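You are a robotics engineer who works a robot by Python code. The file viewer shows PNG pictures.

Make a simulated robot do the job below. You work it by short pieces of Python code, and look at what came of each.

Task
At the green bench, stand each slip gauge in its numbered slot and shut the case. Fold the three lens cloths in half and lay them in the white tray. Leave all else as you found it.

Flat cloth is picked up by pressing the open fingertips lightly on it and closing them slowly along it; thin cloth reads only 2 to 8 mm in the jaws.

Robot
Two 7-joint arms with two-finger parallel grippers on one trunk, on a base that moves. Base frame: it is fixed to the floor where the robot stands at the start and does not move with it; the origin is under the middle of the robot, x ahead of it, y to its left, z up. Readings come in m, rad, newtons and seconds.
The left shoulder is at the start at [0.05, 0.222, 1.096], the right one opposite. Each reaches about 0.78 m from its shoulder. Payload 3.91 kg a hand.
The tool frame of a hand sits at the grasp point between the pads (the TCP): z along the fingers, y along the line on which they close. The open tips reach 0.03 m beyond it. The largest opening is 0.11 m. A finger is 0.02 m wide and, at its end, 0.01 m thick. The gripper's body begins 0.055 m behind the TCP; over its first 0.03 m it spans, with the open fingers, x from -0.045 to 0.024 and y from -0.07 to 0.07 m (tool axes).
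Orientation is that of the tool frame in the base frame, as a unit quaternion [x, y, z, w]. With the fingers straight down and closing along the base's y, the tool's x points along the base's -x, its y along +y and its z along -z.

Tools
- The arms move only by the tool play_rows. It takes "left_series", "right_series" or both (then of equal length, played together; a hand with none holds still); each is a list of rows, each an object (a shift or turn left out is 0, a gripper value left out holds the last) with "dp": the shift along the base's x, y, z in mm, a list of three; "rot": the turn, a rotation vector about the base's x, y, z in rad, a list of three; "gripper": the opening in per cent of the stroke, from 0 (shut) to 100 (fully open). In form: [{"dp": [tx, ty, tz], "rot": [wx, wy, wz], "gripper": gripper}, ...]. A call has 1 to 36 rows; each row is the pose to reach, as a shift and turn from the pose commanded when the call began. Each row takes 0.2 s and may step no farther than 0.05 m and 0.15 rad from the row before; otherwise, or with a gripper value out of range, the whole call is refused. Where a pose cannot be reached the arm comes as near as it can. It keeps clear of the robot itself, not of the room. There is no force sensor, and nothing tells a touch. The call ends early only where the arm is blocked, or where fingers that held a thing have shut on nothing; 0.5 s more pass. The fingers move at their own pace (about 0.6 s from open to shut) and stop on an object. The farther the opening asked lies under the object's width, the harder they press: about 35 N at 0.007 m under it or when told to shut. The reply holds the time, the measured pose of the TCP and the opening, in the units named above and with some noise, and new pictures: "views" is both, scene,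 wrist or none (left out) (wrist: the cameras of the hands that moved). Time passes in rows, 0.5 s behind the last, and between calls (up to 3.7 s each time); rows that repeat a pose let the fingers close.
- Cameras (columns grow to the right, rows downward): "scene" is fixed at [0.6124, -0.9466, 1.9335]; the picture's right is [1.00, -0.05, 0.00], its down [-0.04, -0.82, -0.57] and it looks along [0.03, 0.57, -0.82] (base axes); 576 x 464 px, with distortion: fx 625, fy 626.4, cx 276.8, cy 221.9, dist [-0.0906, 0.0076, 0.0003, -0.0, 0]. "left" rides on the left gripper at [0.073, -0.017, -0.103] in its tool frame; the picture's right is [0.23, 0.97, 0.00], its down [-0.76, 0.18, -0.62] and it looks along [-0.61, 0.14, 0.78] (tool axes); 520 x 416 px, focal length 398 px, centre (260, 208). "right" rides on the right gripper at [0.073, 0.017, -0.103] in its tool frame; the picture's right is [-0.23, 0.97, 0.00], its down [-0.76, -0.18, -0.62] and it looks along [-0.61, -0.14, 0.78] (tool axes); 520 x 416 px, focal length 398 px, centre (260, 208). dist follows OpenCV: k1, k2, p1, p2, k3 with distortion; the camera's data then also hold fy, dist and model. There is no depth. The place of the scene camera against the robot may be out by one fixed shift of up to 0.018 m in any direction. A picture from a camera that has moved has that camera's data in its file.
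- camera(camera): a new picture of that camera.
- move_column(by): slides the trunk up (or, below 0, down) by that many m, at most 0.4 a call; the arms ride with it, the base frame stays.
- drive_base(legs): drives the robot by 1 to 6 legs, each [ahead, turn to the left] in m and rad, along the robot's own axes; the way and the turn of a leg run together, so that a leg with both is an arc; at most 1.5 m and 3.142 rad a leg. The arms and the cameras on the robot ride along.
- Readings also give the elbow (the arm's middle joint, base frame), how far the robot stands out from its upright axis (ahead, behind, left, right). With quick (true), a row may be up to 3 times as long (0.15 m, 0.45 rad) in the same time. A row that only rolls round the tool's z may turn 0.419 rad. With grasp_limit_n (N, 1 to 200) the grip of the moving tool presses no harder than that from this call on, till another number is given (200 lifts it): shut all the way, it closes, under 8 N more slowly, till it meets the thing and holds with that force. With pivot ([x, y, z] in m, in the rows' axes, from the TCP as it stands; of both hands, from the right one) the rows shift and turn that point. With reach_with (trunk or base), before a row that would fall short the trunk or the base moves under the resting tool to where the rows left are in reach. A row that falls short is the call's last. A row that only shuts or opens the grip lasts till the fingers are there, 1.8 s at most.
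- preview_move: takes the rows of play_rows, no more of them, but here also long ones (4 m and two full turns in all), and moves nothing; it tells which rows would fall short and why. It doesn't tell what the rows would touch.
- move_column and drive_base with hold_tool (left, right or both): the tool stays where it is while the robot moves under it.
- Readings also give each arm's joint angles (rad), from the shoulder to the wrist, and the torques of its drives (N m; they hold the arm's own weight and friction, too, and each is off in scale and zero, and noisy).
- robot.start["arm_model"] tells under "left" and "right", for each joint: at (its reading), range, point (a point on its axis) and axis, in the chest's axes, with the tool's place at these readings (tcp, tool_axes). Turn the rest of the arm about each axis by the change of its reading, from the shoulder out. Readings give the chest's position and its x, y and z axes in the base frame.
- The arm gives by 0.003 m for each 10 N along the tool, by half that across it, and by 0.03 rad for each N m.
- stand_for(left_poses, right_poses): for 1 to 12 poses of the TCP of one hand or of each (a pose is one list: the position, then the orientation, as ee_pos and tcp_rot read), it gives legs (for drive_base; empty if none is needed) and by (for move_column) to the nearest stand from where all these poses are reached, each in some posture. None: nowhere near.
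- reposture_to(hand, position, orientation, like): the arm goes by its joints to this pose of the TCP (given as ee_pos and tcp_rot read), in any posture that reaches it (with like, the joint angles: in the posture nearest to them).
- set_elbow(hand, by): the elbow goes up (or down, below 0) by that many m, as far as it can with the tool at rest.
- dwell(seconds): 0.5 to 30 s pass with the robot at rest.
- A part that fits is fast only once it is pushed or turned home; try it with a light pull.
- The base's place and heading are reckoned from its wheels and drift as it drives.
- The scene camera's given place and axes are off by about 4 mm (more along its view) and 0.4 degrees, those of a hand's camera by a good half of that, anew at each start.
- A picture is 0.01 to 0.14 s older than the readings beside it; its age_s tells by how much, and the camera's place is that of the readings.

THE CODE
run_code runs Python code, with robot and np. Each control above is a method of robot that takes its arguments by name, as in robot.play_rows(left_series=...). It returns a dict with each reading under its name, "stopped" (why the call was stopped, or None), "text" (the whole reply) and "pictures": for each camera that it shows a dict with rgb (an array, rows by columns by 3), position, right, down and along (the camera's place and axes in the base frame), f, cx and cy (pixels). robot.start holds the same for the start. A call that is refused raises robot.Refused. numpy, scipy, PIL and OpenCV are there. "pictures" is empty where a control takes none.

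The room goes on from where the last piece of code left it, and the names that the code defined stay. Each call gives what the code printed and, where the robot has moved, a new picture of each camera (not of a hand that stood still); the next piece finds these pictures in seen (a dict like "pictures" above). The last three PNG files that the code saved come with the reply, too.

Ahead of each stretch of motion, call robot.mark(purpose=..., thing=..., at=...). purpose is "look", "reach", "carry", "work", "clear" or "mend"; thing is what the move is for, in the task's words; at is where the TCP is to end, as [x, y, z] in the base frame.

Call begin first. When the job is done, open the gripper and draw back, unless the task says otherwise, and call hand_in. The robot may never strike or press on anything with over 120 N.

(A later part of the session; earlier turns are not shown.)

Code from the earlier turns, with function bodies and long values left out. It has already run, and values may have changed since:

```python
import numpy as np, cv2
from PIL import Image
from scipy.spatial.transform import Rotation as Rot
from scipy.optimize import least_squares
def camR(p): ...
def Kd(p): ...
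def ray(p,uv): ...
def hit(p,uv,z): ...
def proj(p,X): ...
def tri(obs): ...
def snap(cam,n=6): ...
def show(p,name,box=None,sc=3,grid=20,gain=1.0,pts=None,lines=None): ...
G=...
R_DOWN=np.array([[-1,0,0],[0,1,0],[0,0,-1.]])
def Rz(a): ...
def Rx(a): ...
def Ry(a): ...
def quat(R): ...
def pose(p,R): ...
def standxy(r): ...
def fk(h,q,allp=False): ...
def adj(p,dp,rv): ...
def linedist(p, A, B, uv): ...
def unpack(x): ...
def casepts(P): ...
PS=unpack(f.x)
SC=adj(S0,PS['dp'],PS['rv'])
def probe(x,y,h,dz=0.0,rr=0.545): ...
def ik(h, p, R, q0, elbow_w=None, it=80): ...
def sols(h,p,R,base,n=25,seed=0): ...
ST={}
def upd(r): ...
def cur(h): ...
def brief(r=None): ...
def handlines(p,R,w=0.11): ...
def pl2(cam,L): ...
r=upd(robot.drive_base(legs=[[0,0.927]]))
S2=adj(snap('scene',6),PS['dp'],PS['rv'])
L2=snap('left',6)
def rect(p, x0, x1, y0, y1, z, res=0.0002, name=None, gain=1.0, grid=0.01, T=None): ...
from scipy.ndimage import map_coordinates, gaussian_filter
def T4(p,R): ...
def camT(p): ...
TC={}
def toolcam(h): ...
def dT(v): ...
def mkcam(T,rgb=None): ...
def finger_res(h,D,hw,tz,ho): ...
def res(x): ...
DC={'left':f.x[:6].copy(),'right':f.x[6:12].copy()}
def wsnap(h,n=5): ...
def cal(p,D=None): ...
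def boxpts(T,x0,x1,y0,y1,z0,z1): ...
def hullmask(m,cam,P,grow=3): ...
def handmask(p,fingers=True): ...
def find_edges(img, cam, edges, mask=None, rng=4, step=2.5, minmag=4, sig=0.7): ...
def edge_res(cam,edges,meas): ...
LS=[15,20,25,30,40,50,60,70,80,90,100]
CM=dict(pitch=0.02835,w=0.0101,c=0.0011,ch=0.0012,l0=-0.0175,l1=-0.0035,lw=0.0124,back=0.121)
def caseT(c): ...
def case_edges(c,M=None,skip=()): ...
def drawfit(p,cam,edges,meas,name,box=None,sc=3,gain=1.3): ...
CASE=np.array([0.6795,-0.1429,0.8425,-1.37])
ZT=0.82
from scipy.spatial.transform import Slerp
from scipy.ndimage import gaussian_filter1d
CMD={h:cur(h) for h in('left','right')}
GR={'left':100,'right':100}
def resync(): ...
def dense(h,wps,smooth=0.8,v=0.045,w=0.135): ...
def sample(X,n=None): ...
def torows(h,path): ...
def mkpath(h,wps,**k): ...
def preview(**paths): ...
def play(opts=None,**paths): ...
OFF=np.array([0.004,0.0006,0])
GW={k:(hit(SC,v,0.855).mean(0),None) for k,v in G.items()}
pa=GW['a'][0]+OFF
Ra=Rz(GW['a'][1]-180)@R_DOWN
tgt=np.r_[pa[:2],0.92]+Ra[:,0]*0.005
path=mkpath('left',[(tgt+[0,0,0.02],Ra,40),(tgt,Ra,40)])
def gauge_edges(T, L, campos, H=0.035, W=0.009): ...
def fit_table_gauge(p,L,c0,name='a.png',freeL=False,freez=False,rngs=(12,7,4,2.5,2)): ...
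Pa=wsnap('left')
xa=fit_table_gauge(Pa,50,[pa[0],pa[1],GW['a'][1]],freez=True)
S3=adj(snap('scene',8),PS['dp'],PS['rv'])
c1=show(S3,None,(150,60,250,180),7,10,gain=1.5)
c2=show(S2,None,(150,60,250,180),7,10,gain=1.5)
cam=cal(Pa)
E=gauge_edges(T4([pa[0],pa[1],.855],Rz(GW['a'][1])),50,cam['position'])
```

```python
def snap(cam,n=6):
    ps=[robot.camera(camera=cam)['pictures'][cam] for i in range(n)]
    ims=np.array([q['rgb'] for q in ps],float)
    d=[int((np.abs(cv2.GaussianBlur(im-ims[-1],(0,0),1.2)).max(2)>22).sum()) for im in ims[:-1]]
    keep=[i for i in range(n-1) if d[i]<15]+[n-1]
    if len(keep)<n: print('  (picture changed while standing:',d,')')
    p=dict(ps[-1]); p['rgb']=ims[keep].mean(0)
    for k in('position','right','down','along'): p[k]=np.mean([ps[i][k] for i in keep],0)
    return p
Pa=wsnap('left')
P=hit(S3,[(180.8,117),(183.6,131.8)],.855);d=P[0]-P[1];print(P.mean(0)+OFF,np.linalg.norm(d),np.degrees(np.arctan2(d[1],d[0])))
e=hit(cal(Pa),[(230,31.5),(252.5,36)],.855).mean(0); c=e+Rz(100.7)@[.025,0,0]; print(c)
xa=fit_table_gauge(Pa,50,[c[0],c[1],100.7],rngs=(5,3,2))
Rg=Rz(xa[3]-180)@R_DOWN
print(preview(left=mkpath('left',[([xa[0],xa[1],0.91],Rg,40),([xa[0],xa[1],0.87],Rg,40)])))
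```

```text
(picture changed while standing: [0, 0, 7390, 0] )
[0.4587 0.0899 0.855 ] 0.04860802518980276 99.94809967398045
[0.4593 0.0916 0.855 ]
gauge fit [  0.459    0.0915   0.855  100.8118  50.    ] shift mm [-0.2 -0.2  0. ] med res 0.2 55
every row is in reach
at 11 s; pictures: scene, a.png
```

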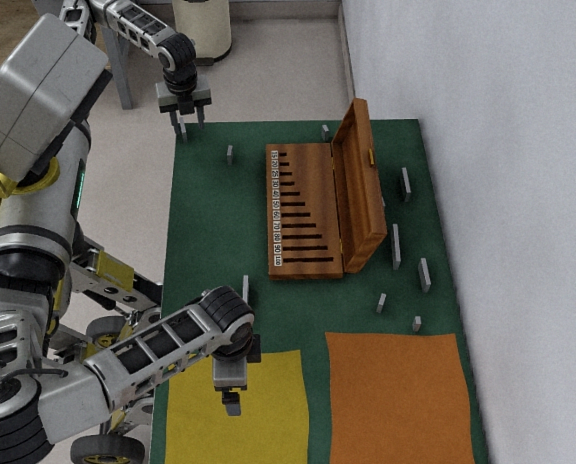

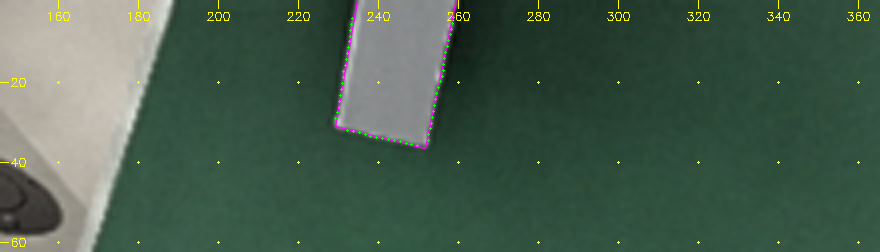

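```python
robot.mark(purpose='reach',thing='slip gauge 50',at=[float(xa[0]),float(xa[1]),0.87])
play(left=mkpath('left',[([xa[0],xa[1],0.90],Rg,32)]))
Pa=wsnap('left')
xa=fit_table_gauge(Pa,50,[xa[0],xa[1],xa[3]],freez=True,rngs=(6,3,2,2))
xa2=fit_table_gauge(Pa,50,[xa[0],xa[1],xa[3]],name=None,freeL=True,rngs=(3,2))
```

```text
left rows 3 at [0.4583 0.0923 0.9002] err mm [-0.7  0.8  0.2] rot mrad [-1. -4.  1.] w 0.0357 q [1.415, 1.855, -1.459, 2.431, 1.569, -1.508, -0.792] elb [0.207, 0.236, 1.107]
  (picture changed while standing: [9551, 5715, 6136, 0] )
gauge fit [  0.459    0.0911   0.854  101.0941  50.    ] shift mm [-0.  -0.4 -1. ] med res 0.25 299
gauge fit [  0.4588   0.0916   0.855  101.1218  49.278 ] shift mm [-0.2  0.5  0. ] med res 0.19 294
at 12 s; pictures: scene, left, a.png
```

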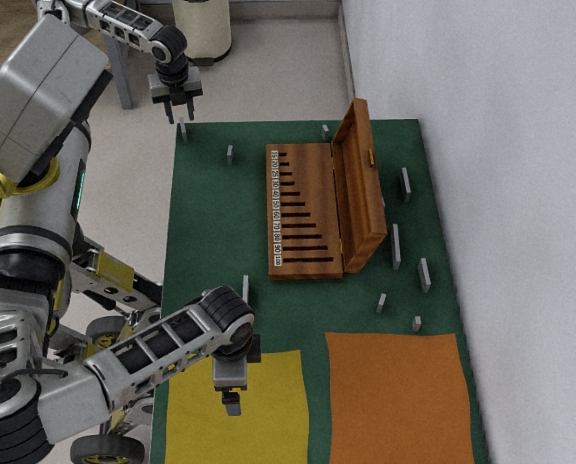

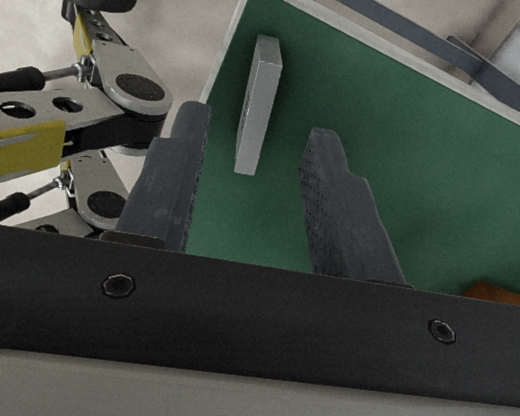

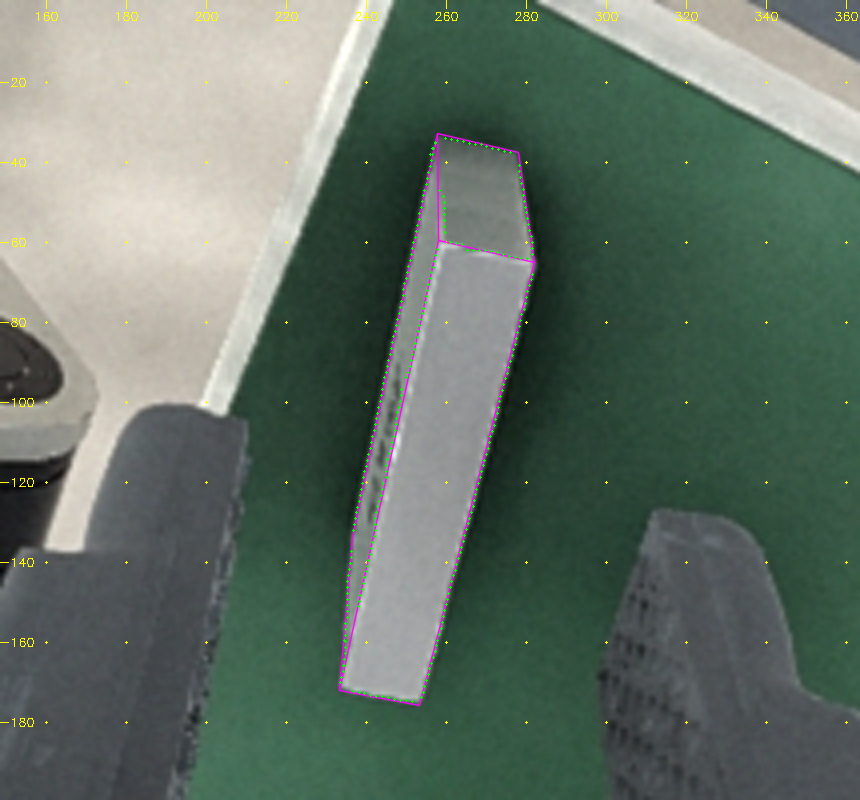

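```python
def slot(L,c=None):
    c=CASE if c is None else c; k=LS.index(L)
    return caseT(c)@T4([(L/1000+CM['c'])/2,(5-k)*CM['pitch'],0],np.eye(3))
def trackerr(h): return cur(h)[0]-CMD[h][0]
GD=0.015
def grab(h,p,R,g_open=None,lim=None):
    p=np.array(p)-trackerr(h)*[1,1,0]
    path=mkpath(h,[(p,R,g_open,0.6)],smooth=0.5)+[(p,R,0)]
    play(opts=dict(grasp_limit_n=lim) if lim else None,**{h:path})
    return ST[h+'_width']
Rg=Rz(xa[3]-180)@R_DOWN
w=grab('left',[xa[0],xa[1],ZT+.035-GD+.03],Rg,28)
Pg=wsnap('left')
assert 0.005<w<0.0105
Ts=slot(50); Rs=Ts[:3,:3]@R_DOWN; ph=Ts[:3,3]+[0,0,0.008+0.05]
robot.mark(purpose='carry',thing='slip gauge 50',at=(Ts[:3,3]+[0,0,0.036]).tolist())
p0=CMD['left'][0]
path=mkpath('left',[(p0+[0,0,0.045],Rg,0,0.7),((p0+ph)/2*[1,1,0]+[0,0,0.94],Slerp([0,1],Rot.from_matrix([Rg,Rs]))(0.55).as_matrix(),0),(ph+[0,0,0.025],Rs,0),(ph,Rs,0,0.6)])
play(left=path)
Ph=wsnap('left')
show(Pg,'a.png',(160,0,360,260),4);show(Ph,'b.png',(0,0,520,300),3)
```

```text
left rows 3 at [0.4591 0.0904 0.87  ] err mm [-0.6  0.2  0. ] rot mrad [-1. -4. -4.] w 0.0084 q [1.347, 1.834, -1.536, 2.423, 1.471, -1.405, -0.771] elb [0.214, 0.237, 1.1079]
left rows 14 at [ 0.705  -0.1431  0.8999] err mm [ 0.   0.4 -0.6] rot mrad [-4.  2. -2.] w 0.008 q [1.477, 0.574, -1.461, 1.55, 1.494, -1.627, 0.955] elb [0.529, 0.086, 1.075]
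at 16 s; pictures: scene, left, a.png, b.png
```

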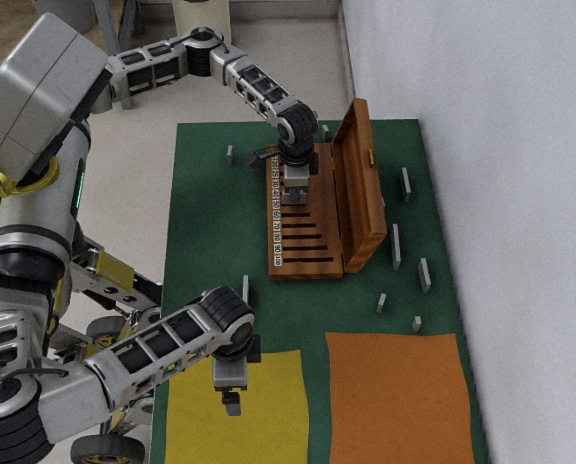

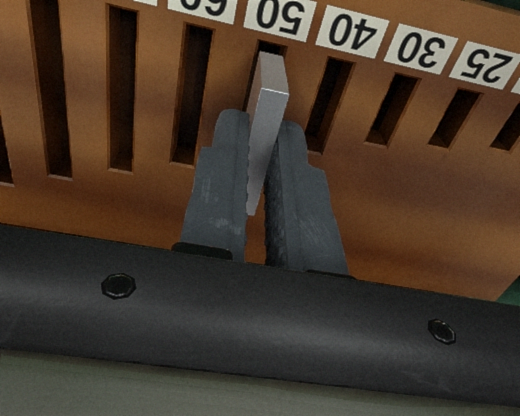

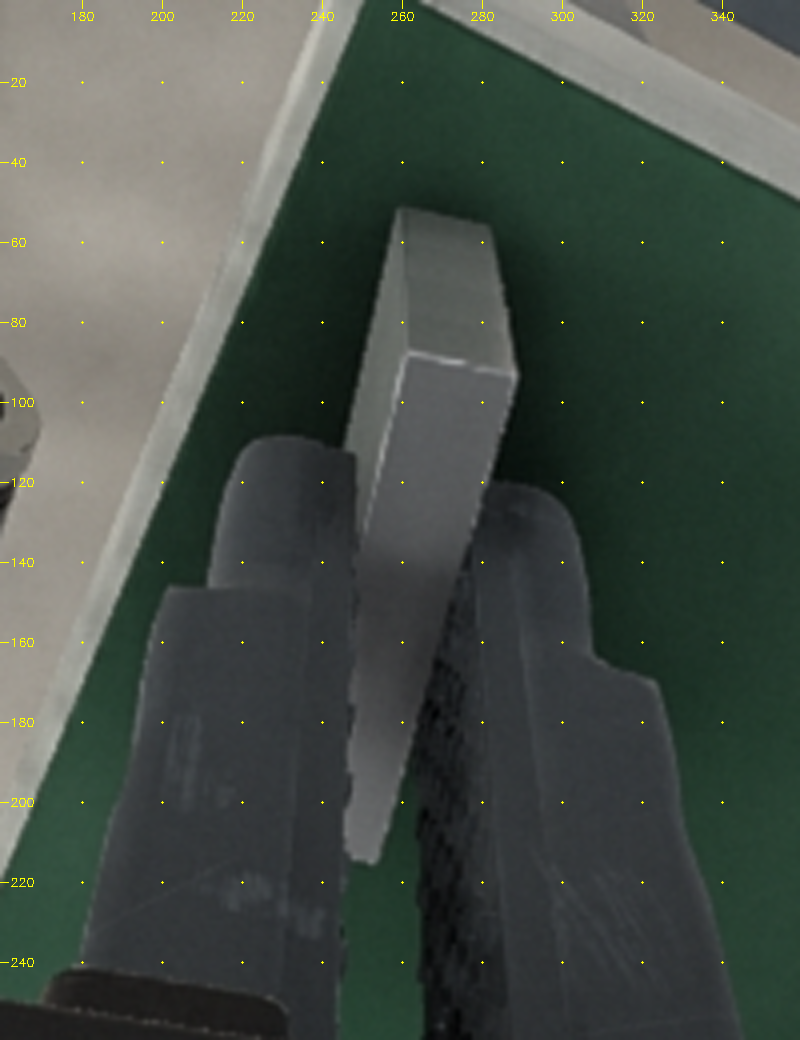

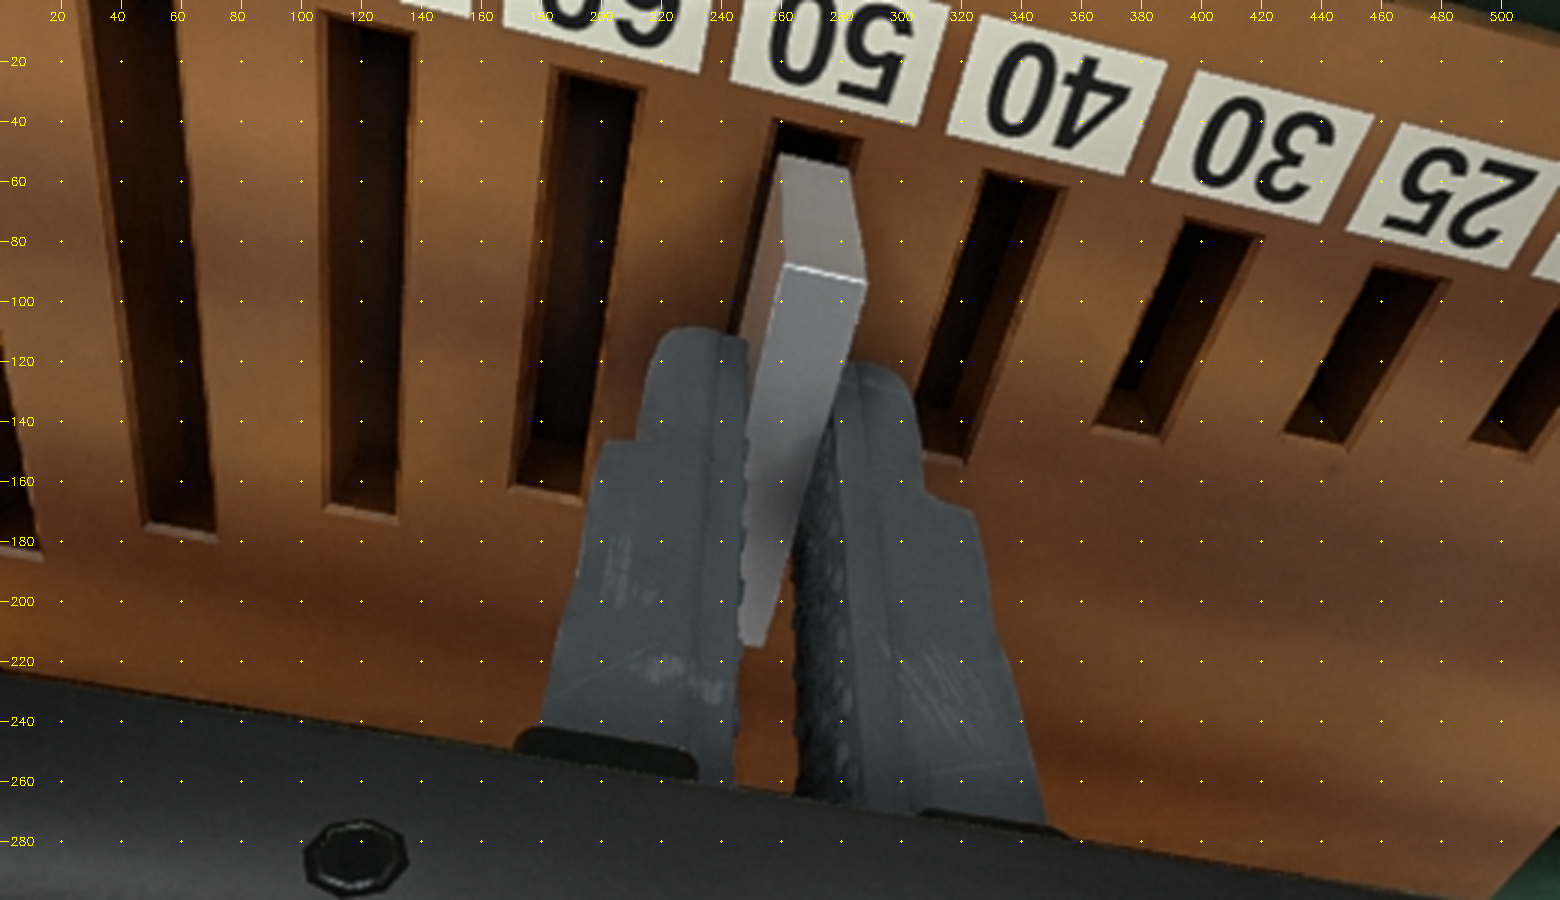

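```python
def occluded(o,P,boxes):
    occ=np.zeros(len(P),bool)
    for T,lo,hi in boxes:
        oo=(o-T[:3,3])@T[:3,:3];D=(P-o)@T[:3,:3];D[np.abs(D)<1e-12]=1e-12
        t0=(np.array(lo)-oo)/D;t1=(np.array(hi)-oo)/D
        a=np.minimum(t0,t1).max(1);b=np.maximum(t0,t1).min(1)
        occ|=(a<b)&(a<0.999)&(b>0)
    return occ
def finger_boxes(T,w,g=0.001):
    B=[]
    for sg in(1,-1):
        for a,b,z1 in((w/2-0.0002,w/2+.0105+g,.03+g),(w/2-0.0002,w/2+.017+g,.011+g)):
            B.append((T,[-.01-g,min(sg*a,sg*b),-.06],[.01+g,max(sg*a,sg*b),z1]))
    return B
def gbox(T,L,g=0.001): return (T,[-L/2000-g,-.0045-g,-.035-g],[L/2000+g,.0045+g,g])
def vis_filter(cam,E,meas,boxes):
    out=[];o=cam['position']
    for i,P in meas:
        A,B=E[i][0],E[i][1];v=ray(cam,P);d=(B-A)/np.linalg.norm(B-A)
        w0=A-o;b=v@d;sx=(b*(v@w0)-w0@d)/(1-b*b);X=A+sx[:,None]*d
        k=~occluded(o,X,boxes)
        if k.any(): out.append((i,P[k]))
    return out
PLACED=[];SD=0.0145
def placed_boxes(c): return [gbox(slot(L,c)@T4([0,0,.035-SD],np.eye(3)),L,0.002) for L in PLACED]
def fit_case(p,extra=(),c0=None,rngs=(6,3,2.5,2),tilt=True):
    cam=cal(p);m=handmask(p);c0=np.array(CASE if c0 is None else c0);x=np.r_[c0,0,0]
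    def mk(x):
        c=dict(cam);Rr=Rot.from_rotvec([x[4],x[5],0]).as_matrix();tp=p['Ttool'][:3,3]+p['Ttool'][:3,2]*0.05
        T=T4(tp,Rr)@T4(-tp,np.eye(3))@camT(cam);c.update(mkcam(T,p['rgb']));return c,case_edges(x[:4],skip=PLACED)
    for rng in rngs:
        c,E=mk(x);meas=vis_filter(c,E,find_edges(p['rgb'],c,E,m,rng),list(extra)+placed_boxes(x[:4]))
        f=least_squares(lambda x:np.r_[edge_res(*mk(x),meas),x[4:]/(0.002 if tilt else 1e-6),(x[2]-c0[2])/0.002],x,loss='soft_l1',f_scale=0.3,x_scale=[1e-3,1e-3,1e-3,.5,.01,.01]);x=f.x
    print('case fit',x,'shift',((x[:3]-c0[:3])*1000).round(1),'med',np.median(np.abs(f.fun)).round(2),len(f.fun))
    return x,mk(x),meas
def fit_held(p,L,Tg0,sig,rngs=(6,3,2.5,2),cam=None):
    # Tg0: gauge top-centre frame in the tool frame; sig: priors on (x,y,z,rx,ry,rz) in the gauge frame
    cam=cam or cal(p);Tt=camT(cam)@np.linalg.inv(TC[p['hand']]@dT(DC[p['hand']]));m=handmask(p,False);x=np.zeros(6)
    mk=lambda x:gauge_edges(Tt@Tg0@dT(x),L,cam['position'])
    for rng in rngs:
        E=mk(x);vis=[i for i,e in enumerate(E) if e[3]>0]
        meas=[(vis[i],P) for i,P in find_edges(p['rgb'],cam,[E[i] for i in vis],m,rng,step=1.5,minmag=3)]
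        meas=vis_filter(cam,E,meas,finger_boxes(Tt,p['w']+0.0008))
        f=least_squares(lambda x:np.r_[edge_res(cam,[e[:3] for e in mk(x)],meas),x/np.array(sig)],x,loss='soft_l1',f_scale=0.3,x_scale=[1e-3]*3+[.01]*3);x=f.x
    print('held fit mm',(x[:3]*1000).round(2),'deg',np.degrees(x[3:]).round(2),'med',np.median(np.abs(f.fun)).round(2),len(f.fun))
    return Tg0@dT(x),Tt,[e for e in mk(x) if e[3]>0],meas
SIG_T=[.002,.0007,.0007,.004,.01,.004]
def align(p,L,Tg0,sig=SIG_T,name='a.png',c0=None,rngs=(6,3,2.5,2)):
    xc,(cam,Ec),mc=fit_case(p,[gbox(p['Ttool']@Tg0,L,0.003)],c0=c0,rngs=rngs)
    Tg,Tt,Eg,mg=fit_held(p,L,Tg0,sig,cam=cam)
    Ts=slot(L,xc[:4]); rel=np.linalg.inv(Ts)@Tt@Tg@T4([0,0,-.035],np.eye(3))
    if rel[0,0]<0: rel=rel@T4([0,0,0],Rz(180))
    e=Rot.from_matrix(rel[:3,:3]).as_rotvec()
    print('gauge bottom in slot frame mm',(rel[:3,3]*1000).round(2),'rot deg',np.degrees(e).round(2))
    if name: drawfit(p,cam,Ec+Eg,mc+mg,name,(60,0,460,270),4,1.4)
    return xc,Tg,rel
Tg_nom=T4([0,0,.03-GD],R_DOWN)
fit_held(Pg,50,Tg_nom,SIG_T)
xc,Tg,rel=align(Ph,50,Tg_nom)
```

```text
held fit mm [ 1.13  0.9  -4.21] deg [-1.46 -0.12 -0.22] med 0.12 174
case fit [ 0.6793 -0.1426  0.8426 -1.36    0.0019  0.0007] shift [-0.2  0.3  0.1] med 0.12 883
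held fit mm [ 0.58  0.32 -1.45] deg [-0.65  0.77 -0.02] med 0.12 175
gauge bottom in slot frame mm [ 0.41 -0.12  5.75] rot deg [-0.76  0.87 -0.14]
at 16 s; pictures: a.png
```

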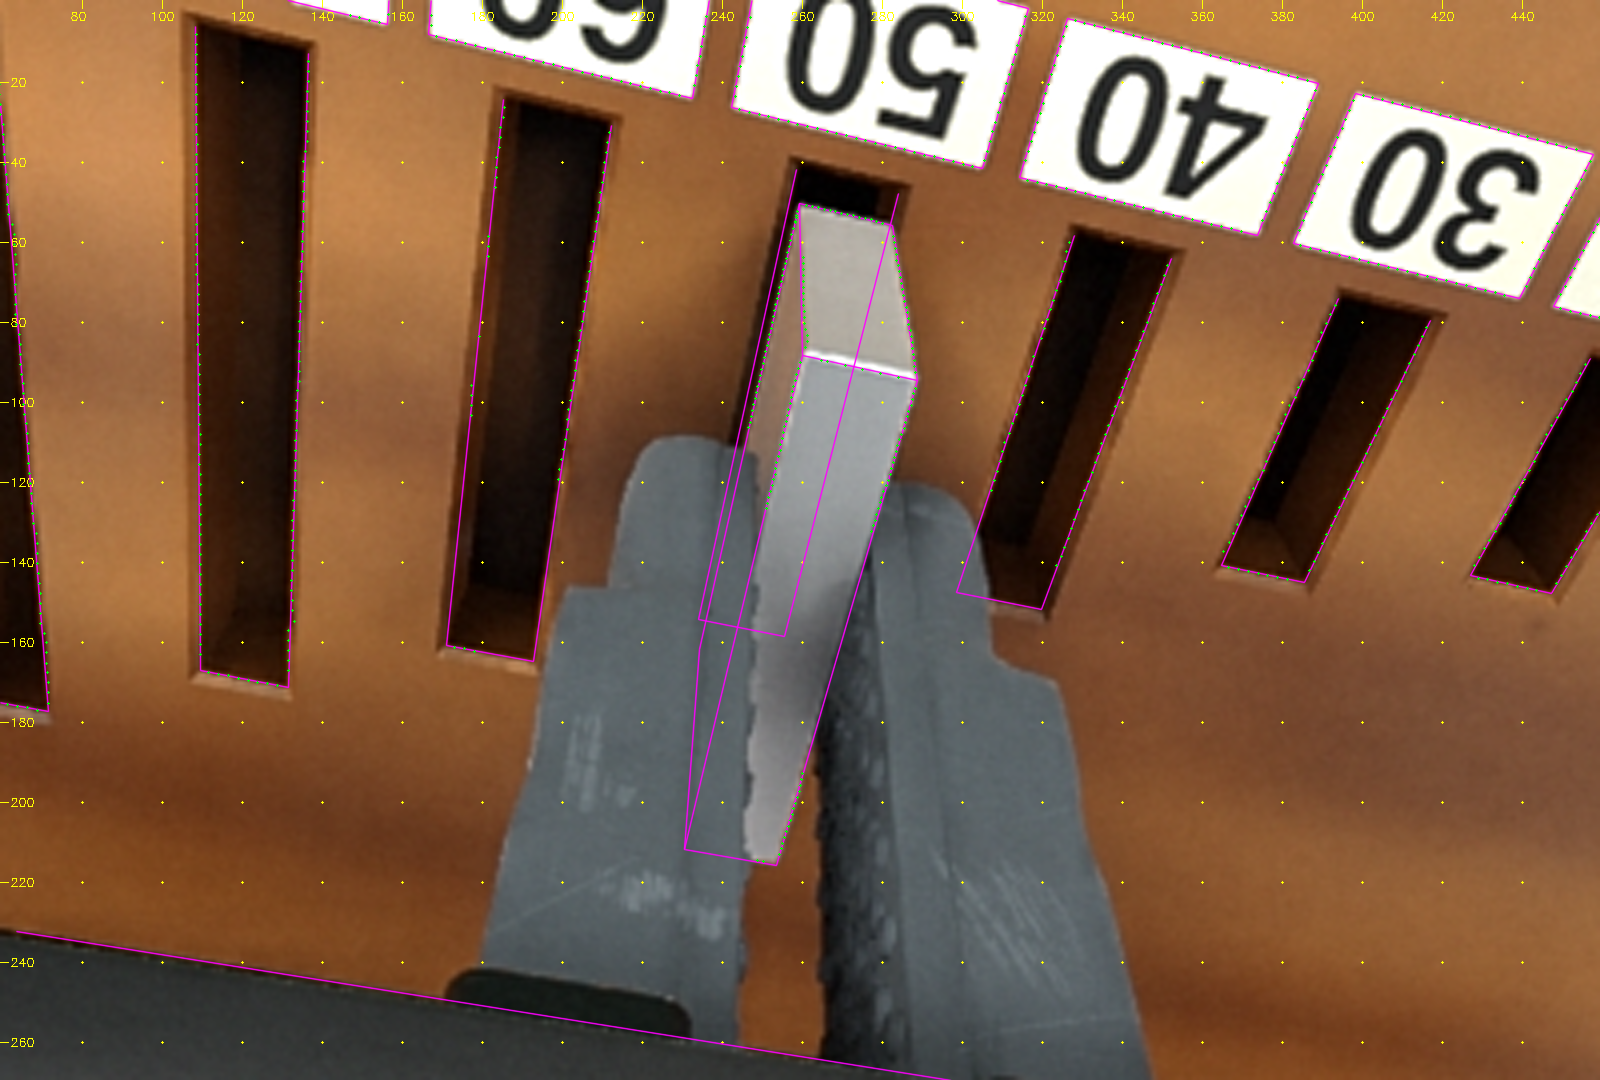

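```python
def rob(r,s=0.3): return np.sign(r)*s*np.sqrt(2*(np.sqrt(1+(r/s)**2)-1))
def fit_held(p,L,Tg0,sig,rngs=(6,3,2.5,2),cam=None):
    cam=cam or cal(p);Tt=camT(cam)@np.linalg.inv(TC[p['hand']]@dT(DC[p['hand']]));m=handmask(p,False);x=np.zeros(6)
    mk=lambda x:gauge_edges(Tt@Tg0@dT(x),L,cam['position'])
    for rng in rngs:
        E=mk(x);vis=[i for i,e in enumerate(E) if e[3]>0]
        meas=[(vis[i],P) for i,P in find_edges(p['rgb'],cam,[E[i] for i in vis],m,rng,step=1.5,minmag=3)]
        meas=vis_filter(cam,E,meas,finger_boxes(Tt,p['w']+0.0008))
        f=least_squares(lambda x:np.r_[rob(edge_res(cam,[e[:3] for e in mk(x)],meas))*0.7,x/np.array(sig)],x,x_scale=[1e-3]*3+[.01]*3);x=f.x
    print('held fit mm',(x[:3]*1000).round(2),'deg',np.degrees(x[3:]).round(2),'med',np.median(np.abs(f.fun)).round(2),len(f.fun))
    return Tg0@dT(x),Tt,[e for e in mk(x) if e[3]>0],meas
SIG_T=[.002,.0007,.0003,.003,.005,.004]
xc,Tg,rel=align(Ph,50,Tg_nom,name=None)
cam=cal(Ph);Tc=caseT(xc[:4])
for L in(70,60,40,30):
    k=LS.index(L);x1=L/1000+.001;y=(5-k)*.028
    ds=np.arange(0.002,0.022,0.0002); ys=y+(0.002 if L>50 else -0.002)+np.linspace(-.0015,.0015,7)
    prof=[np.mean([map_coordinates(Ph['rgb'][...,0],proj(cam,(Tc@[x1,yy,-d,1])[:3])[::-1,None],order=1)[0] for yy in ys]) for d in ds]
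    g=np.gradient(gaussian_filter1d(prof,3)); i=10+np.argmin(g[10:]); print(L,ds[i].round(4),g[i].round(2))
```

```text
case fit [ 0.6793 -0.1426  0.8426 -1.36    0.0019  0.0007] shift [-0.2  0.3  0.1] med 0.12 883
held fit mm [0.02 0.08 0.04] deg [-0.29  0.4  -0.06] med 0.14 174
gauge bottom in slot frame mm [ 0.07 -0.15  7.23] rot deg [-0.41  0.5  -0.17]
70 0.004 -0.42
60 0.0154 -0.7
40 0.0066 -0.24
30 0.0176 0.03
at 16 s; pictures: none, as the robot has not moved
```

```python
cam=cal(L2);Tc=caseT(CASE)
for L,uv in((30,(374,80.7)),(40,(320,86.3)),(50,(268,92)),(60,(213,96.5))):
    k=LS.index(L);x1=L/1000+.001;y=(5-k)*.028
    ds=np.arange(0.005,0.025,0.0001)
    e=[abs(linedist(cam,(Tc@[x1,y-.005,-d,1])[:3],(Tc@[x1,y+.005,-d,1])[:3],[uv])[0]) for d in ds]; print(L,ds[np.argmin(e)].round(4))
def insert(h,L,xc,rel,depth,gain=1.0,rotgain=(0,0,1)):
    Ts=slot(L,xc[:4]);Rs=Ts[:3,:3];p0,R0_=CMD[h]
    b=Ts[:3,3]+Rs@rel[:3,3]; e=Rot.from_matrix(rel[:3,:3]).as_rotvec()*np.array(rotgain)
    dR=Rot.from_rotvec(-Rs@e).as_matrix(); pm=cur(h)[0]
    d=(dR@(pm-b)+b-pm)-Rs@(rel[:3,3]*[gain,gain,0]); R=dR@R0_; z=rel[2,3]
    zs=[max(z-0.002,0.003),0.0005,-0.003,-(depth+0.003)/2-0.001,-depth] if np.linalg.norm(d)>0.0007 or np.linalg.norm(e)>0.006 else [0.002,-0.002,-(depth+0.002)/2-0.001,-depth]
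    play(**{h:[(p0+d+[0,0,a-z],R,0) for a in zs]})
tq0=np.array(ST['left_joint torques'])
insert('left',50,xc,rel,0.014)
print(tq0,ST['left_joint torques'])
Pi=wsnap('left');xc2,Tg2,rel2=align(Pi,50,Tg)
```

```text
30 0.0166
40 0.0155
50 0.0147
60 0.0144
left rows 4 at [ 0.7052 -0.143   0.8792] err mm [ 0.3  0.4 -0.1] rot mrad [-6.  2. -5.] w 0.008 q [1.44, 0.574, -1.473, 1.545, 1.464, -1.592, 0.949] elb [0.528, 0.085, 1.065]
[13.7   0.99  7.01  1.15  0.   -0.04 -0.09] [13.52, 0.7, 7.16, 0.67, -0.09, 0.03, -0.05]
case fit [ 0.6793 -0.1426  0.8426 -1.3806  0.0025  0.0006] shift [-0.2  0.3  0.1] med 0.12 930
held fit mm [-0.61  0.05 -0.18] deg [0.15 0.73 0.09] med 0.14 173
gauge bottom in slot frame mm [ -0.85   0.08 -13.66] rot deg [-0.25  1.25 -0.14]
at 18 s; pictures: scene, left, a.png
```

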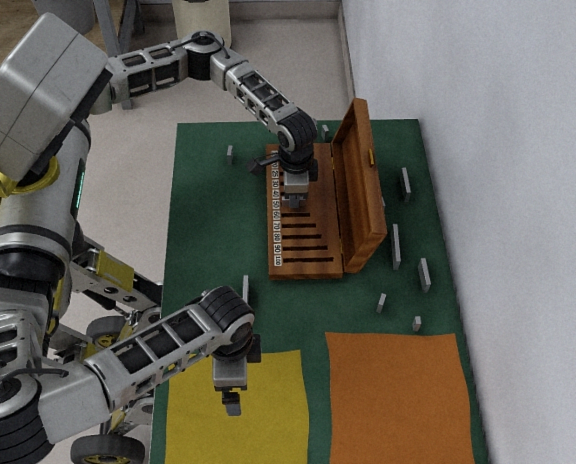

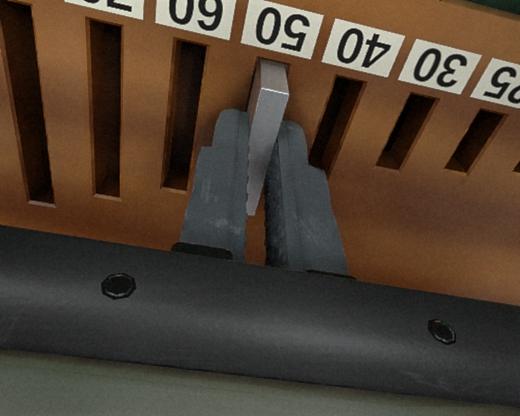

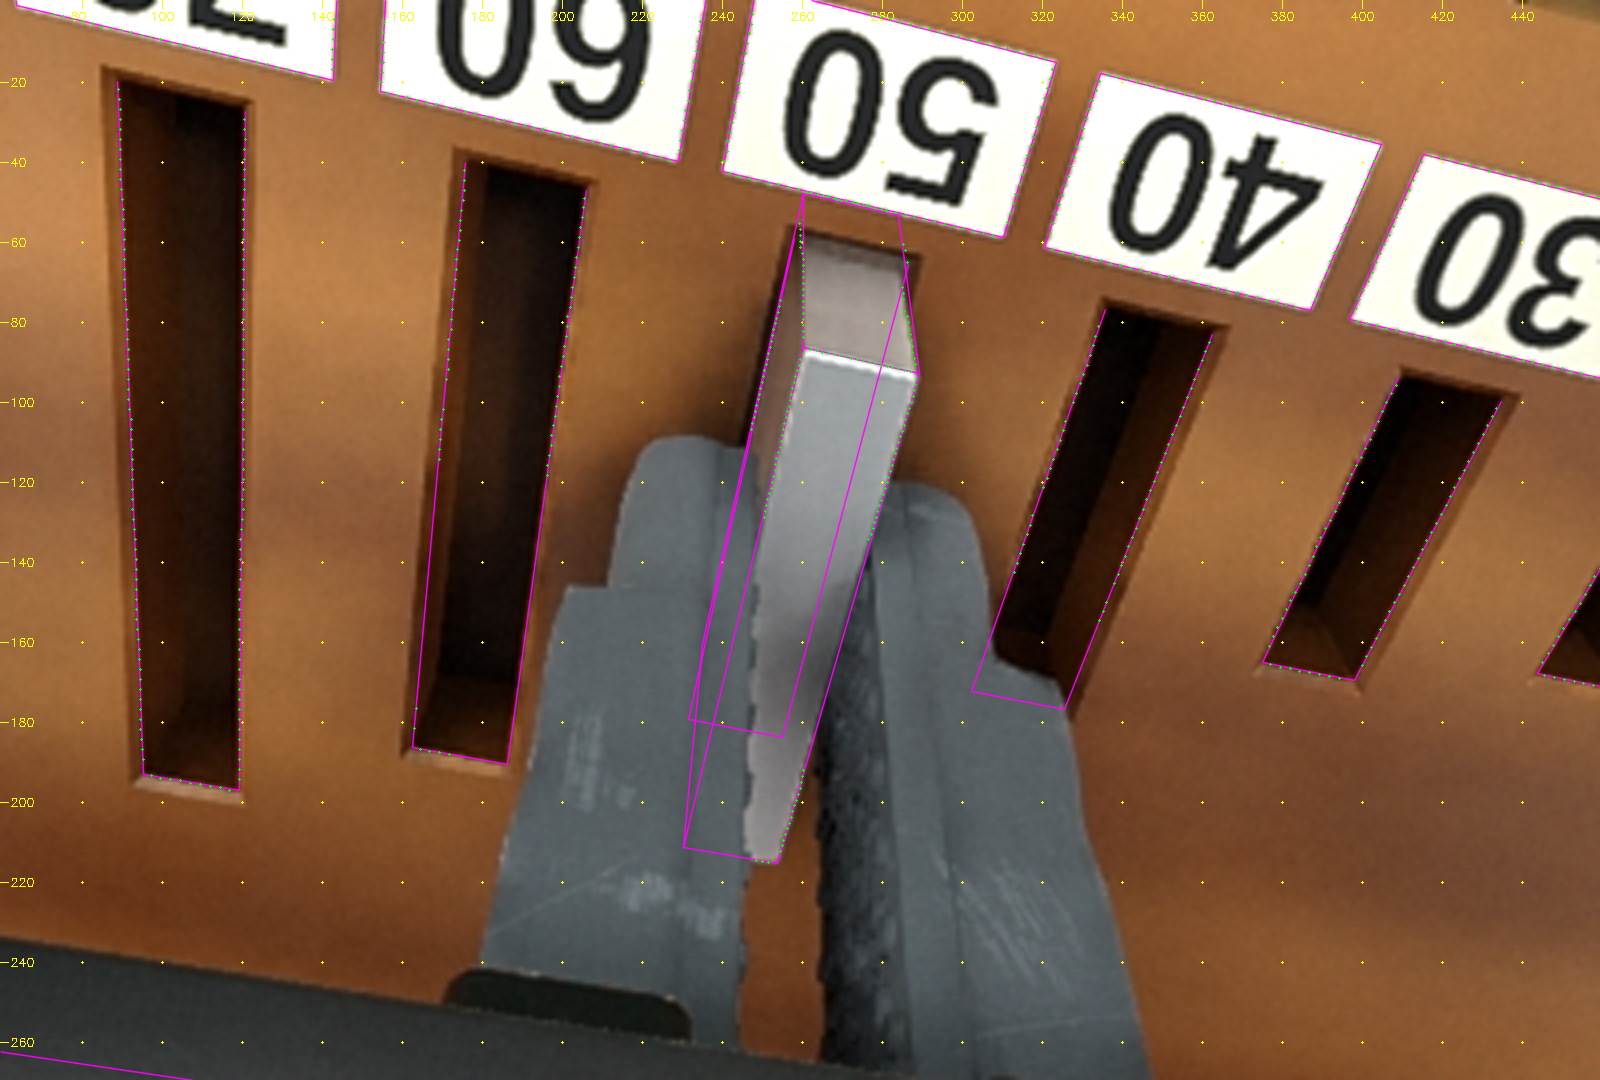

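```python
CASE=xc2[:4].copy()
def release(h,L,down=0.0015,gopen=15):
    p0,R=CMD[h];p=p0-[0,0,down]
    robot.mark(purpose='clear',thing='slip gauge %d'%L,at=(p+[0,0,0.035]).tolist())
    play(**{h:[(p,R,0),(p,R,gopen)]}); PLACED.append(L)
def goto_gauge(h,L,pg,R,zh=0.905,g=32,zc=0.94,back=0.0,via=None):
    p0,R0_=CMD[h];tgt=np.r_[pg[:2],zh]+R[:,0]*back
    robot.mark(purpose='reach',thing='slip gauge %d'%L,at=[float(pg[0]),float(pg[1]),0.87])
    mid=Slerp([0,1],Rot.from_matrix([R0_,R]))(0.5).as_matrix()
    w=[(np.r_[p0[:2],max(p0[2],0.922)],R0_,GR[h],0.7)]+(via or [(np.r_[(p0+tgt)[:2]/2,zc],mid,g)])+[(tgt+[0,0,0.018],R,g),(tgt,R,g,0.7)]
    path=mkpath(h,w); t=preview(**{h:path})
    assert t.startswith('every row'),t
    play(**{h:path})
release('left',50)
Pr=wsnap('left');show(Pr,'b.png',(160,0,360,260),4)
pb=GW['b'][0]+OFF
goto_gauge('left',30,pb,Rz(GW['b'][1]-180)@R_DOWN)
Pb=wsnap('left')
xb=fit_table_gauge(Pb,30,[pb[0],pb[1],GW['b'][1]])
_=fit_table_gauge(Pb,30,[xb[0],xb[1],xb[3]],name=None,freeL=True,rngs=(3,2))
```

```text
left rows 2 at [ 0.7053 -0.1432  0.8783] err mm [0.4 0.2 0.5] rot mrad [ 2. -0.  1.] w 0.0161 q [1.44, 0.571, -1.475, 1.543, 1.459, -1.593, 0.958] elb [0.528, 0.084, 1.065]
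  (picture changed while standing: [8988, 0, 0, 0] )
left rows 16 at [0.569  0.0072 0.9051] err mm [-0.2  0.2  0.1] rot mrad [-5.  3.  1.] w 0.0339 q [1.398, 1.274, -1.382, 2.169, 1.546, -1.616, -0.787] elb [0.375, 0.221, 1.082]
gauge fit [ 0.5691  0.0071  0.855  82.7728 30.    ] shift mm [-0.2  0.  -0. ] med res 0.14 209
gauge fit [ 0.5691  0.0072  0.855  82.6959 29.527 ] shift mm [ 0.   0.1 -0. ] med res 0.14 206
at 22 s; pictures: scene, left, b.png, a.png
```

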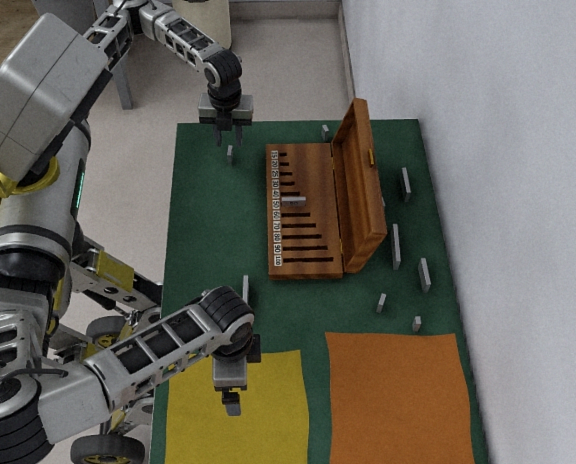

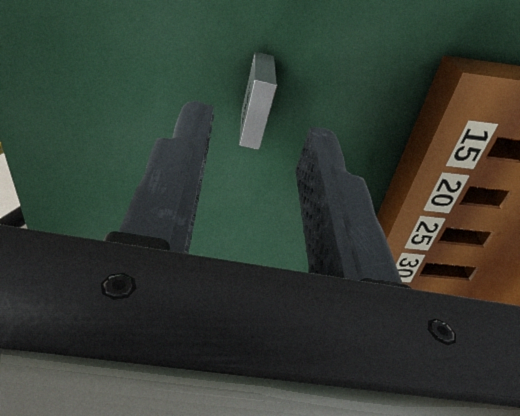

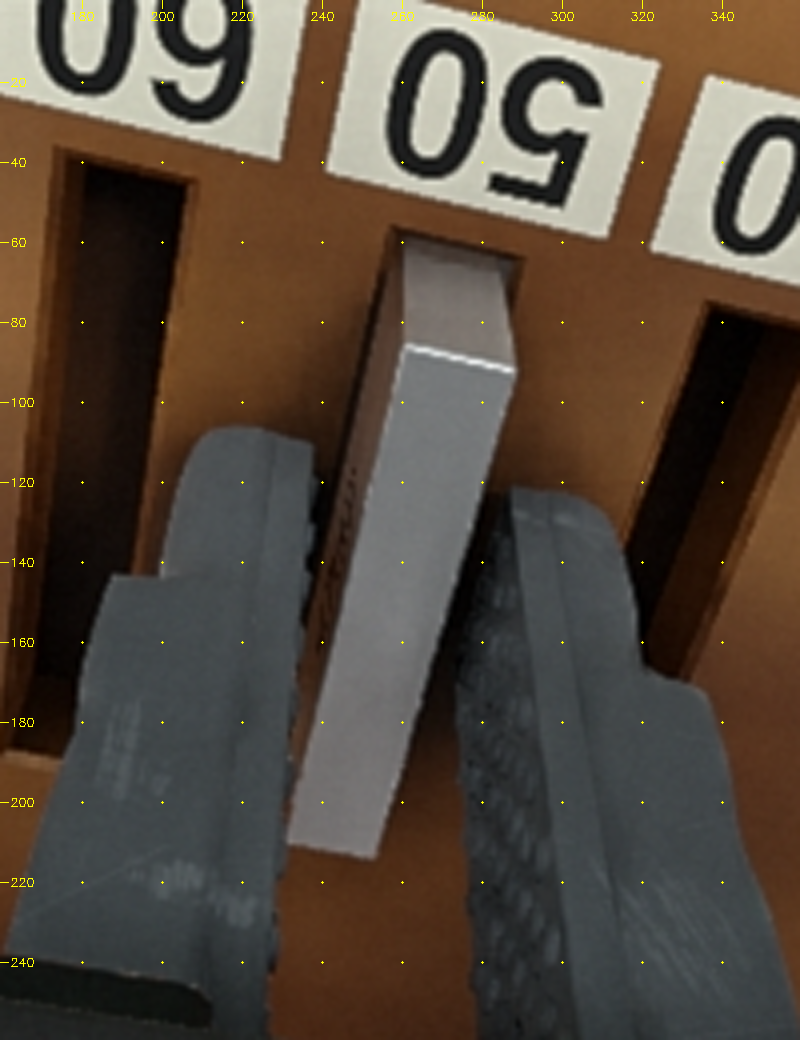

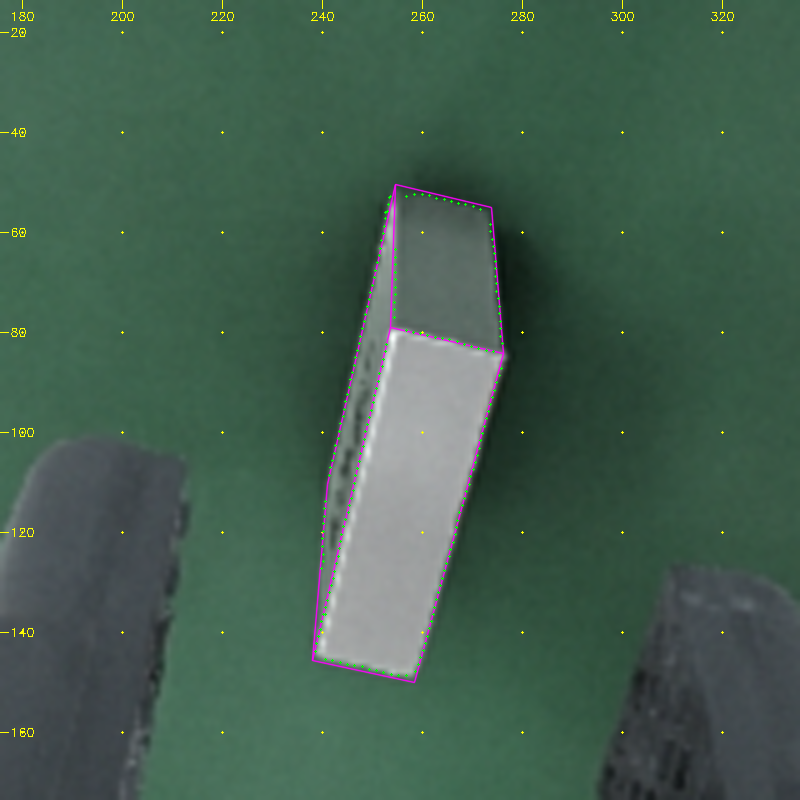

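```python
SD=0.016
def pick_carry(h,L,xg,R,zc=0.94,via=None,g=28):
    w=grab(h,[xg[0],xg[1],ZT+.035-GD+.03],R,g)
    assert 0.005<w<0.0105,w
    Ts=slot(L); Rs=Ts[:3,:3]@R_DOWN; ph=Ts[:3,3]+[0,0,0.008+0.05]
    robot.mark(purpose='carry',thing='slip gauge %d'%L,at=(Ts[:3,3]+[0,0,0.035]).tolist())
    p0=CMD[h][0];sl=Slerp([0,1],Rot.from_matrix([R,Rs]))
    via=via or [((p0+ph)/2*[1,1,0]+[0,0,zc],sl(0.55).as_matrix(),0)]
    path=mkpath(h,[(p0+[0,0,0.05],R,0,0.7)]+via+[(ph+[0,0,0.03],Rs,0),(ph,Rs,0,0.6)])
    t=preview(**{h:path}); assert t.startswith('every row'),t
    play(**{h:path})
def seat(h,L,xc,Tg,rel,rotgain=(0,0,1),name='b.png'):
    tq0=np.array(ST[h+'_joint torques'])
    insert(h,L,xc,rel,0.0152,rotgain=rotgain)
    print('dtorque',(np.array(ST[h+'_joint torques'])-tq0).round(1))
    P=wsnap(h); xc2,(cam,Ec),mc=fit_case(P,[gbox(P['Ttool']@Tg,L,0.003)],c0=xc[:4],rngs=(4,2.5,2))
    Tt=camT(cam)@np.linalg.inv(TC[h]@dT(DC[h]));Eg=[e for e in gauge_edges(Tt@Tg,L,cam['position']) if e[3]>0]
    r_=np.linalg.inv(slot(L,xc2[:4]))@Tt@Tg@[0,0,-.035,1];print('bottom (as held before) mm',(r_[:3]*1000).round(1))
    drawfit(P,cam,Eg,[],name,(130,0,390,270),4,1.4); return xc2,P
Rg=Rz(xb[3]-180)@R_DOWN
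pick_carry('left',30,xb,Rg)
Ph=wsnap('left');xc,Tg,rel=align(Ph,30,Tg_nom)
if np.abs(rel[:2,3]).max()<0.003: xc2,Pi=seat('left',30,xc,Tg,rel)
```

```text
left rows 4 at [0.5689 0.0071 0.8697] err mm [-0.4  0.2 -0.3] rot mrad [-5. -4.  0.] w 0.008 q [1.318, 1.274, -1.424, 2.166, 1.456, -1.525, -0.796] elb [0.374, 0.221, 1.073]
left rows 17 at [ 0.6963 -0.0871  0.9002] err mm [ 0.2 -0.1 -0.4] rot mrad [-2. -2.  2.] w 0.008 q [1.457, 0.737, -1.429, 1.634, 1.491, -1.639, 0.88] elb [0.502, 0.126, 1.072]
  (picture changed while standing: [0, 0, 0, 10952] )
case fit [ 0.6794 -0.1428  0.8426 -1.2686  0.0024  0.0001] shift [ 0.1 -0.2 -0.1] med 0.11 731
held fit mm [1.37 0.07 0.12] deg [-0.14  0.57 -0.03] med 0.16 114
gauge bottom in slot frame mm [ 1.39 -0.09  7.8 ] rot deg [-0.08  0.51  0.01]
left rows 5 at [ 0.6949 -0.0866  0.8777] err mm [0.2 0.3 0.1] rot mrad [-2.  0.  2.] w 0.008 q [1.422, 0.742, -1.461, 1.637, 1.463, -1.587, 0.878] elb [0.5, 0.127, 1.065]
dtorque [-0.5  0.3 -0.   0.5 -0.1  0.1 -0. ]
case fit [ 0.6792 -0.1426  0.8426 -1.3723  0.0028  0.    ] shift [-0.2  0.2  0.1] med 0.12 794
bottom (as held before) mm [ -0.    0.3 -14.8]
at 29 s; pictures: scene, left, a.png, b.png
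```

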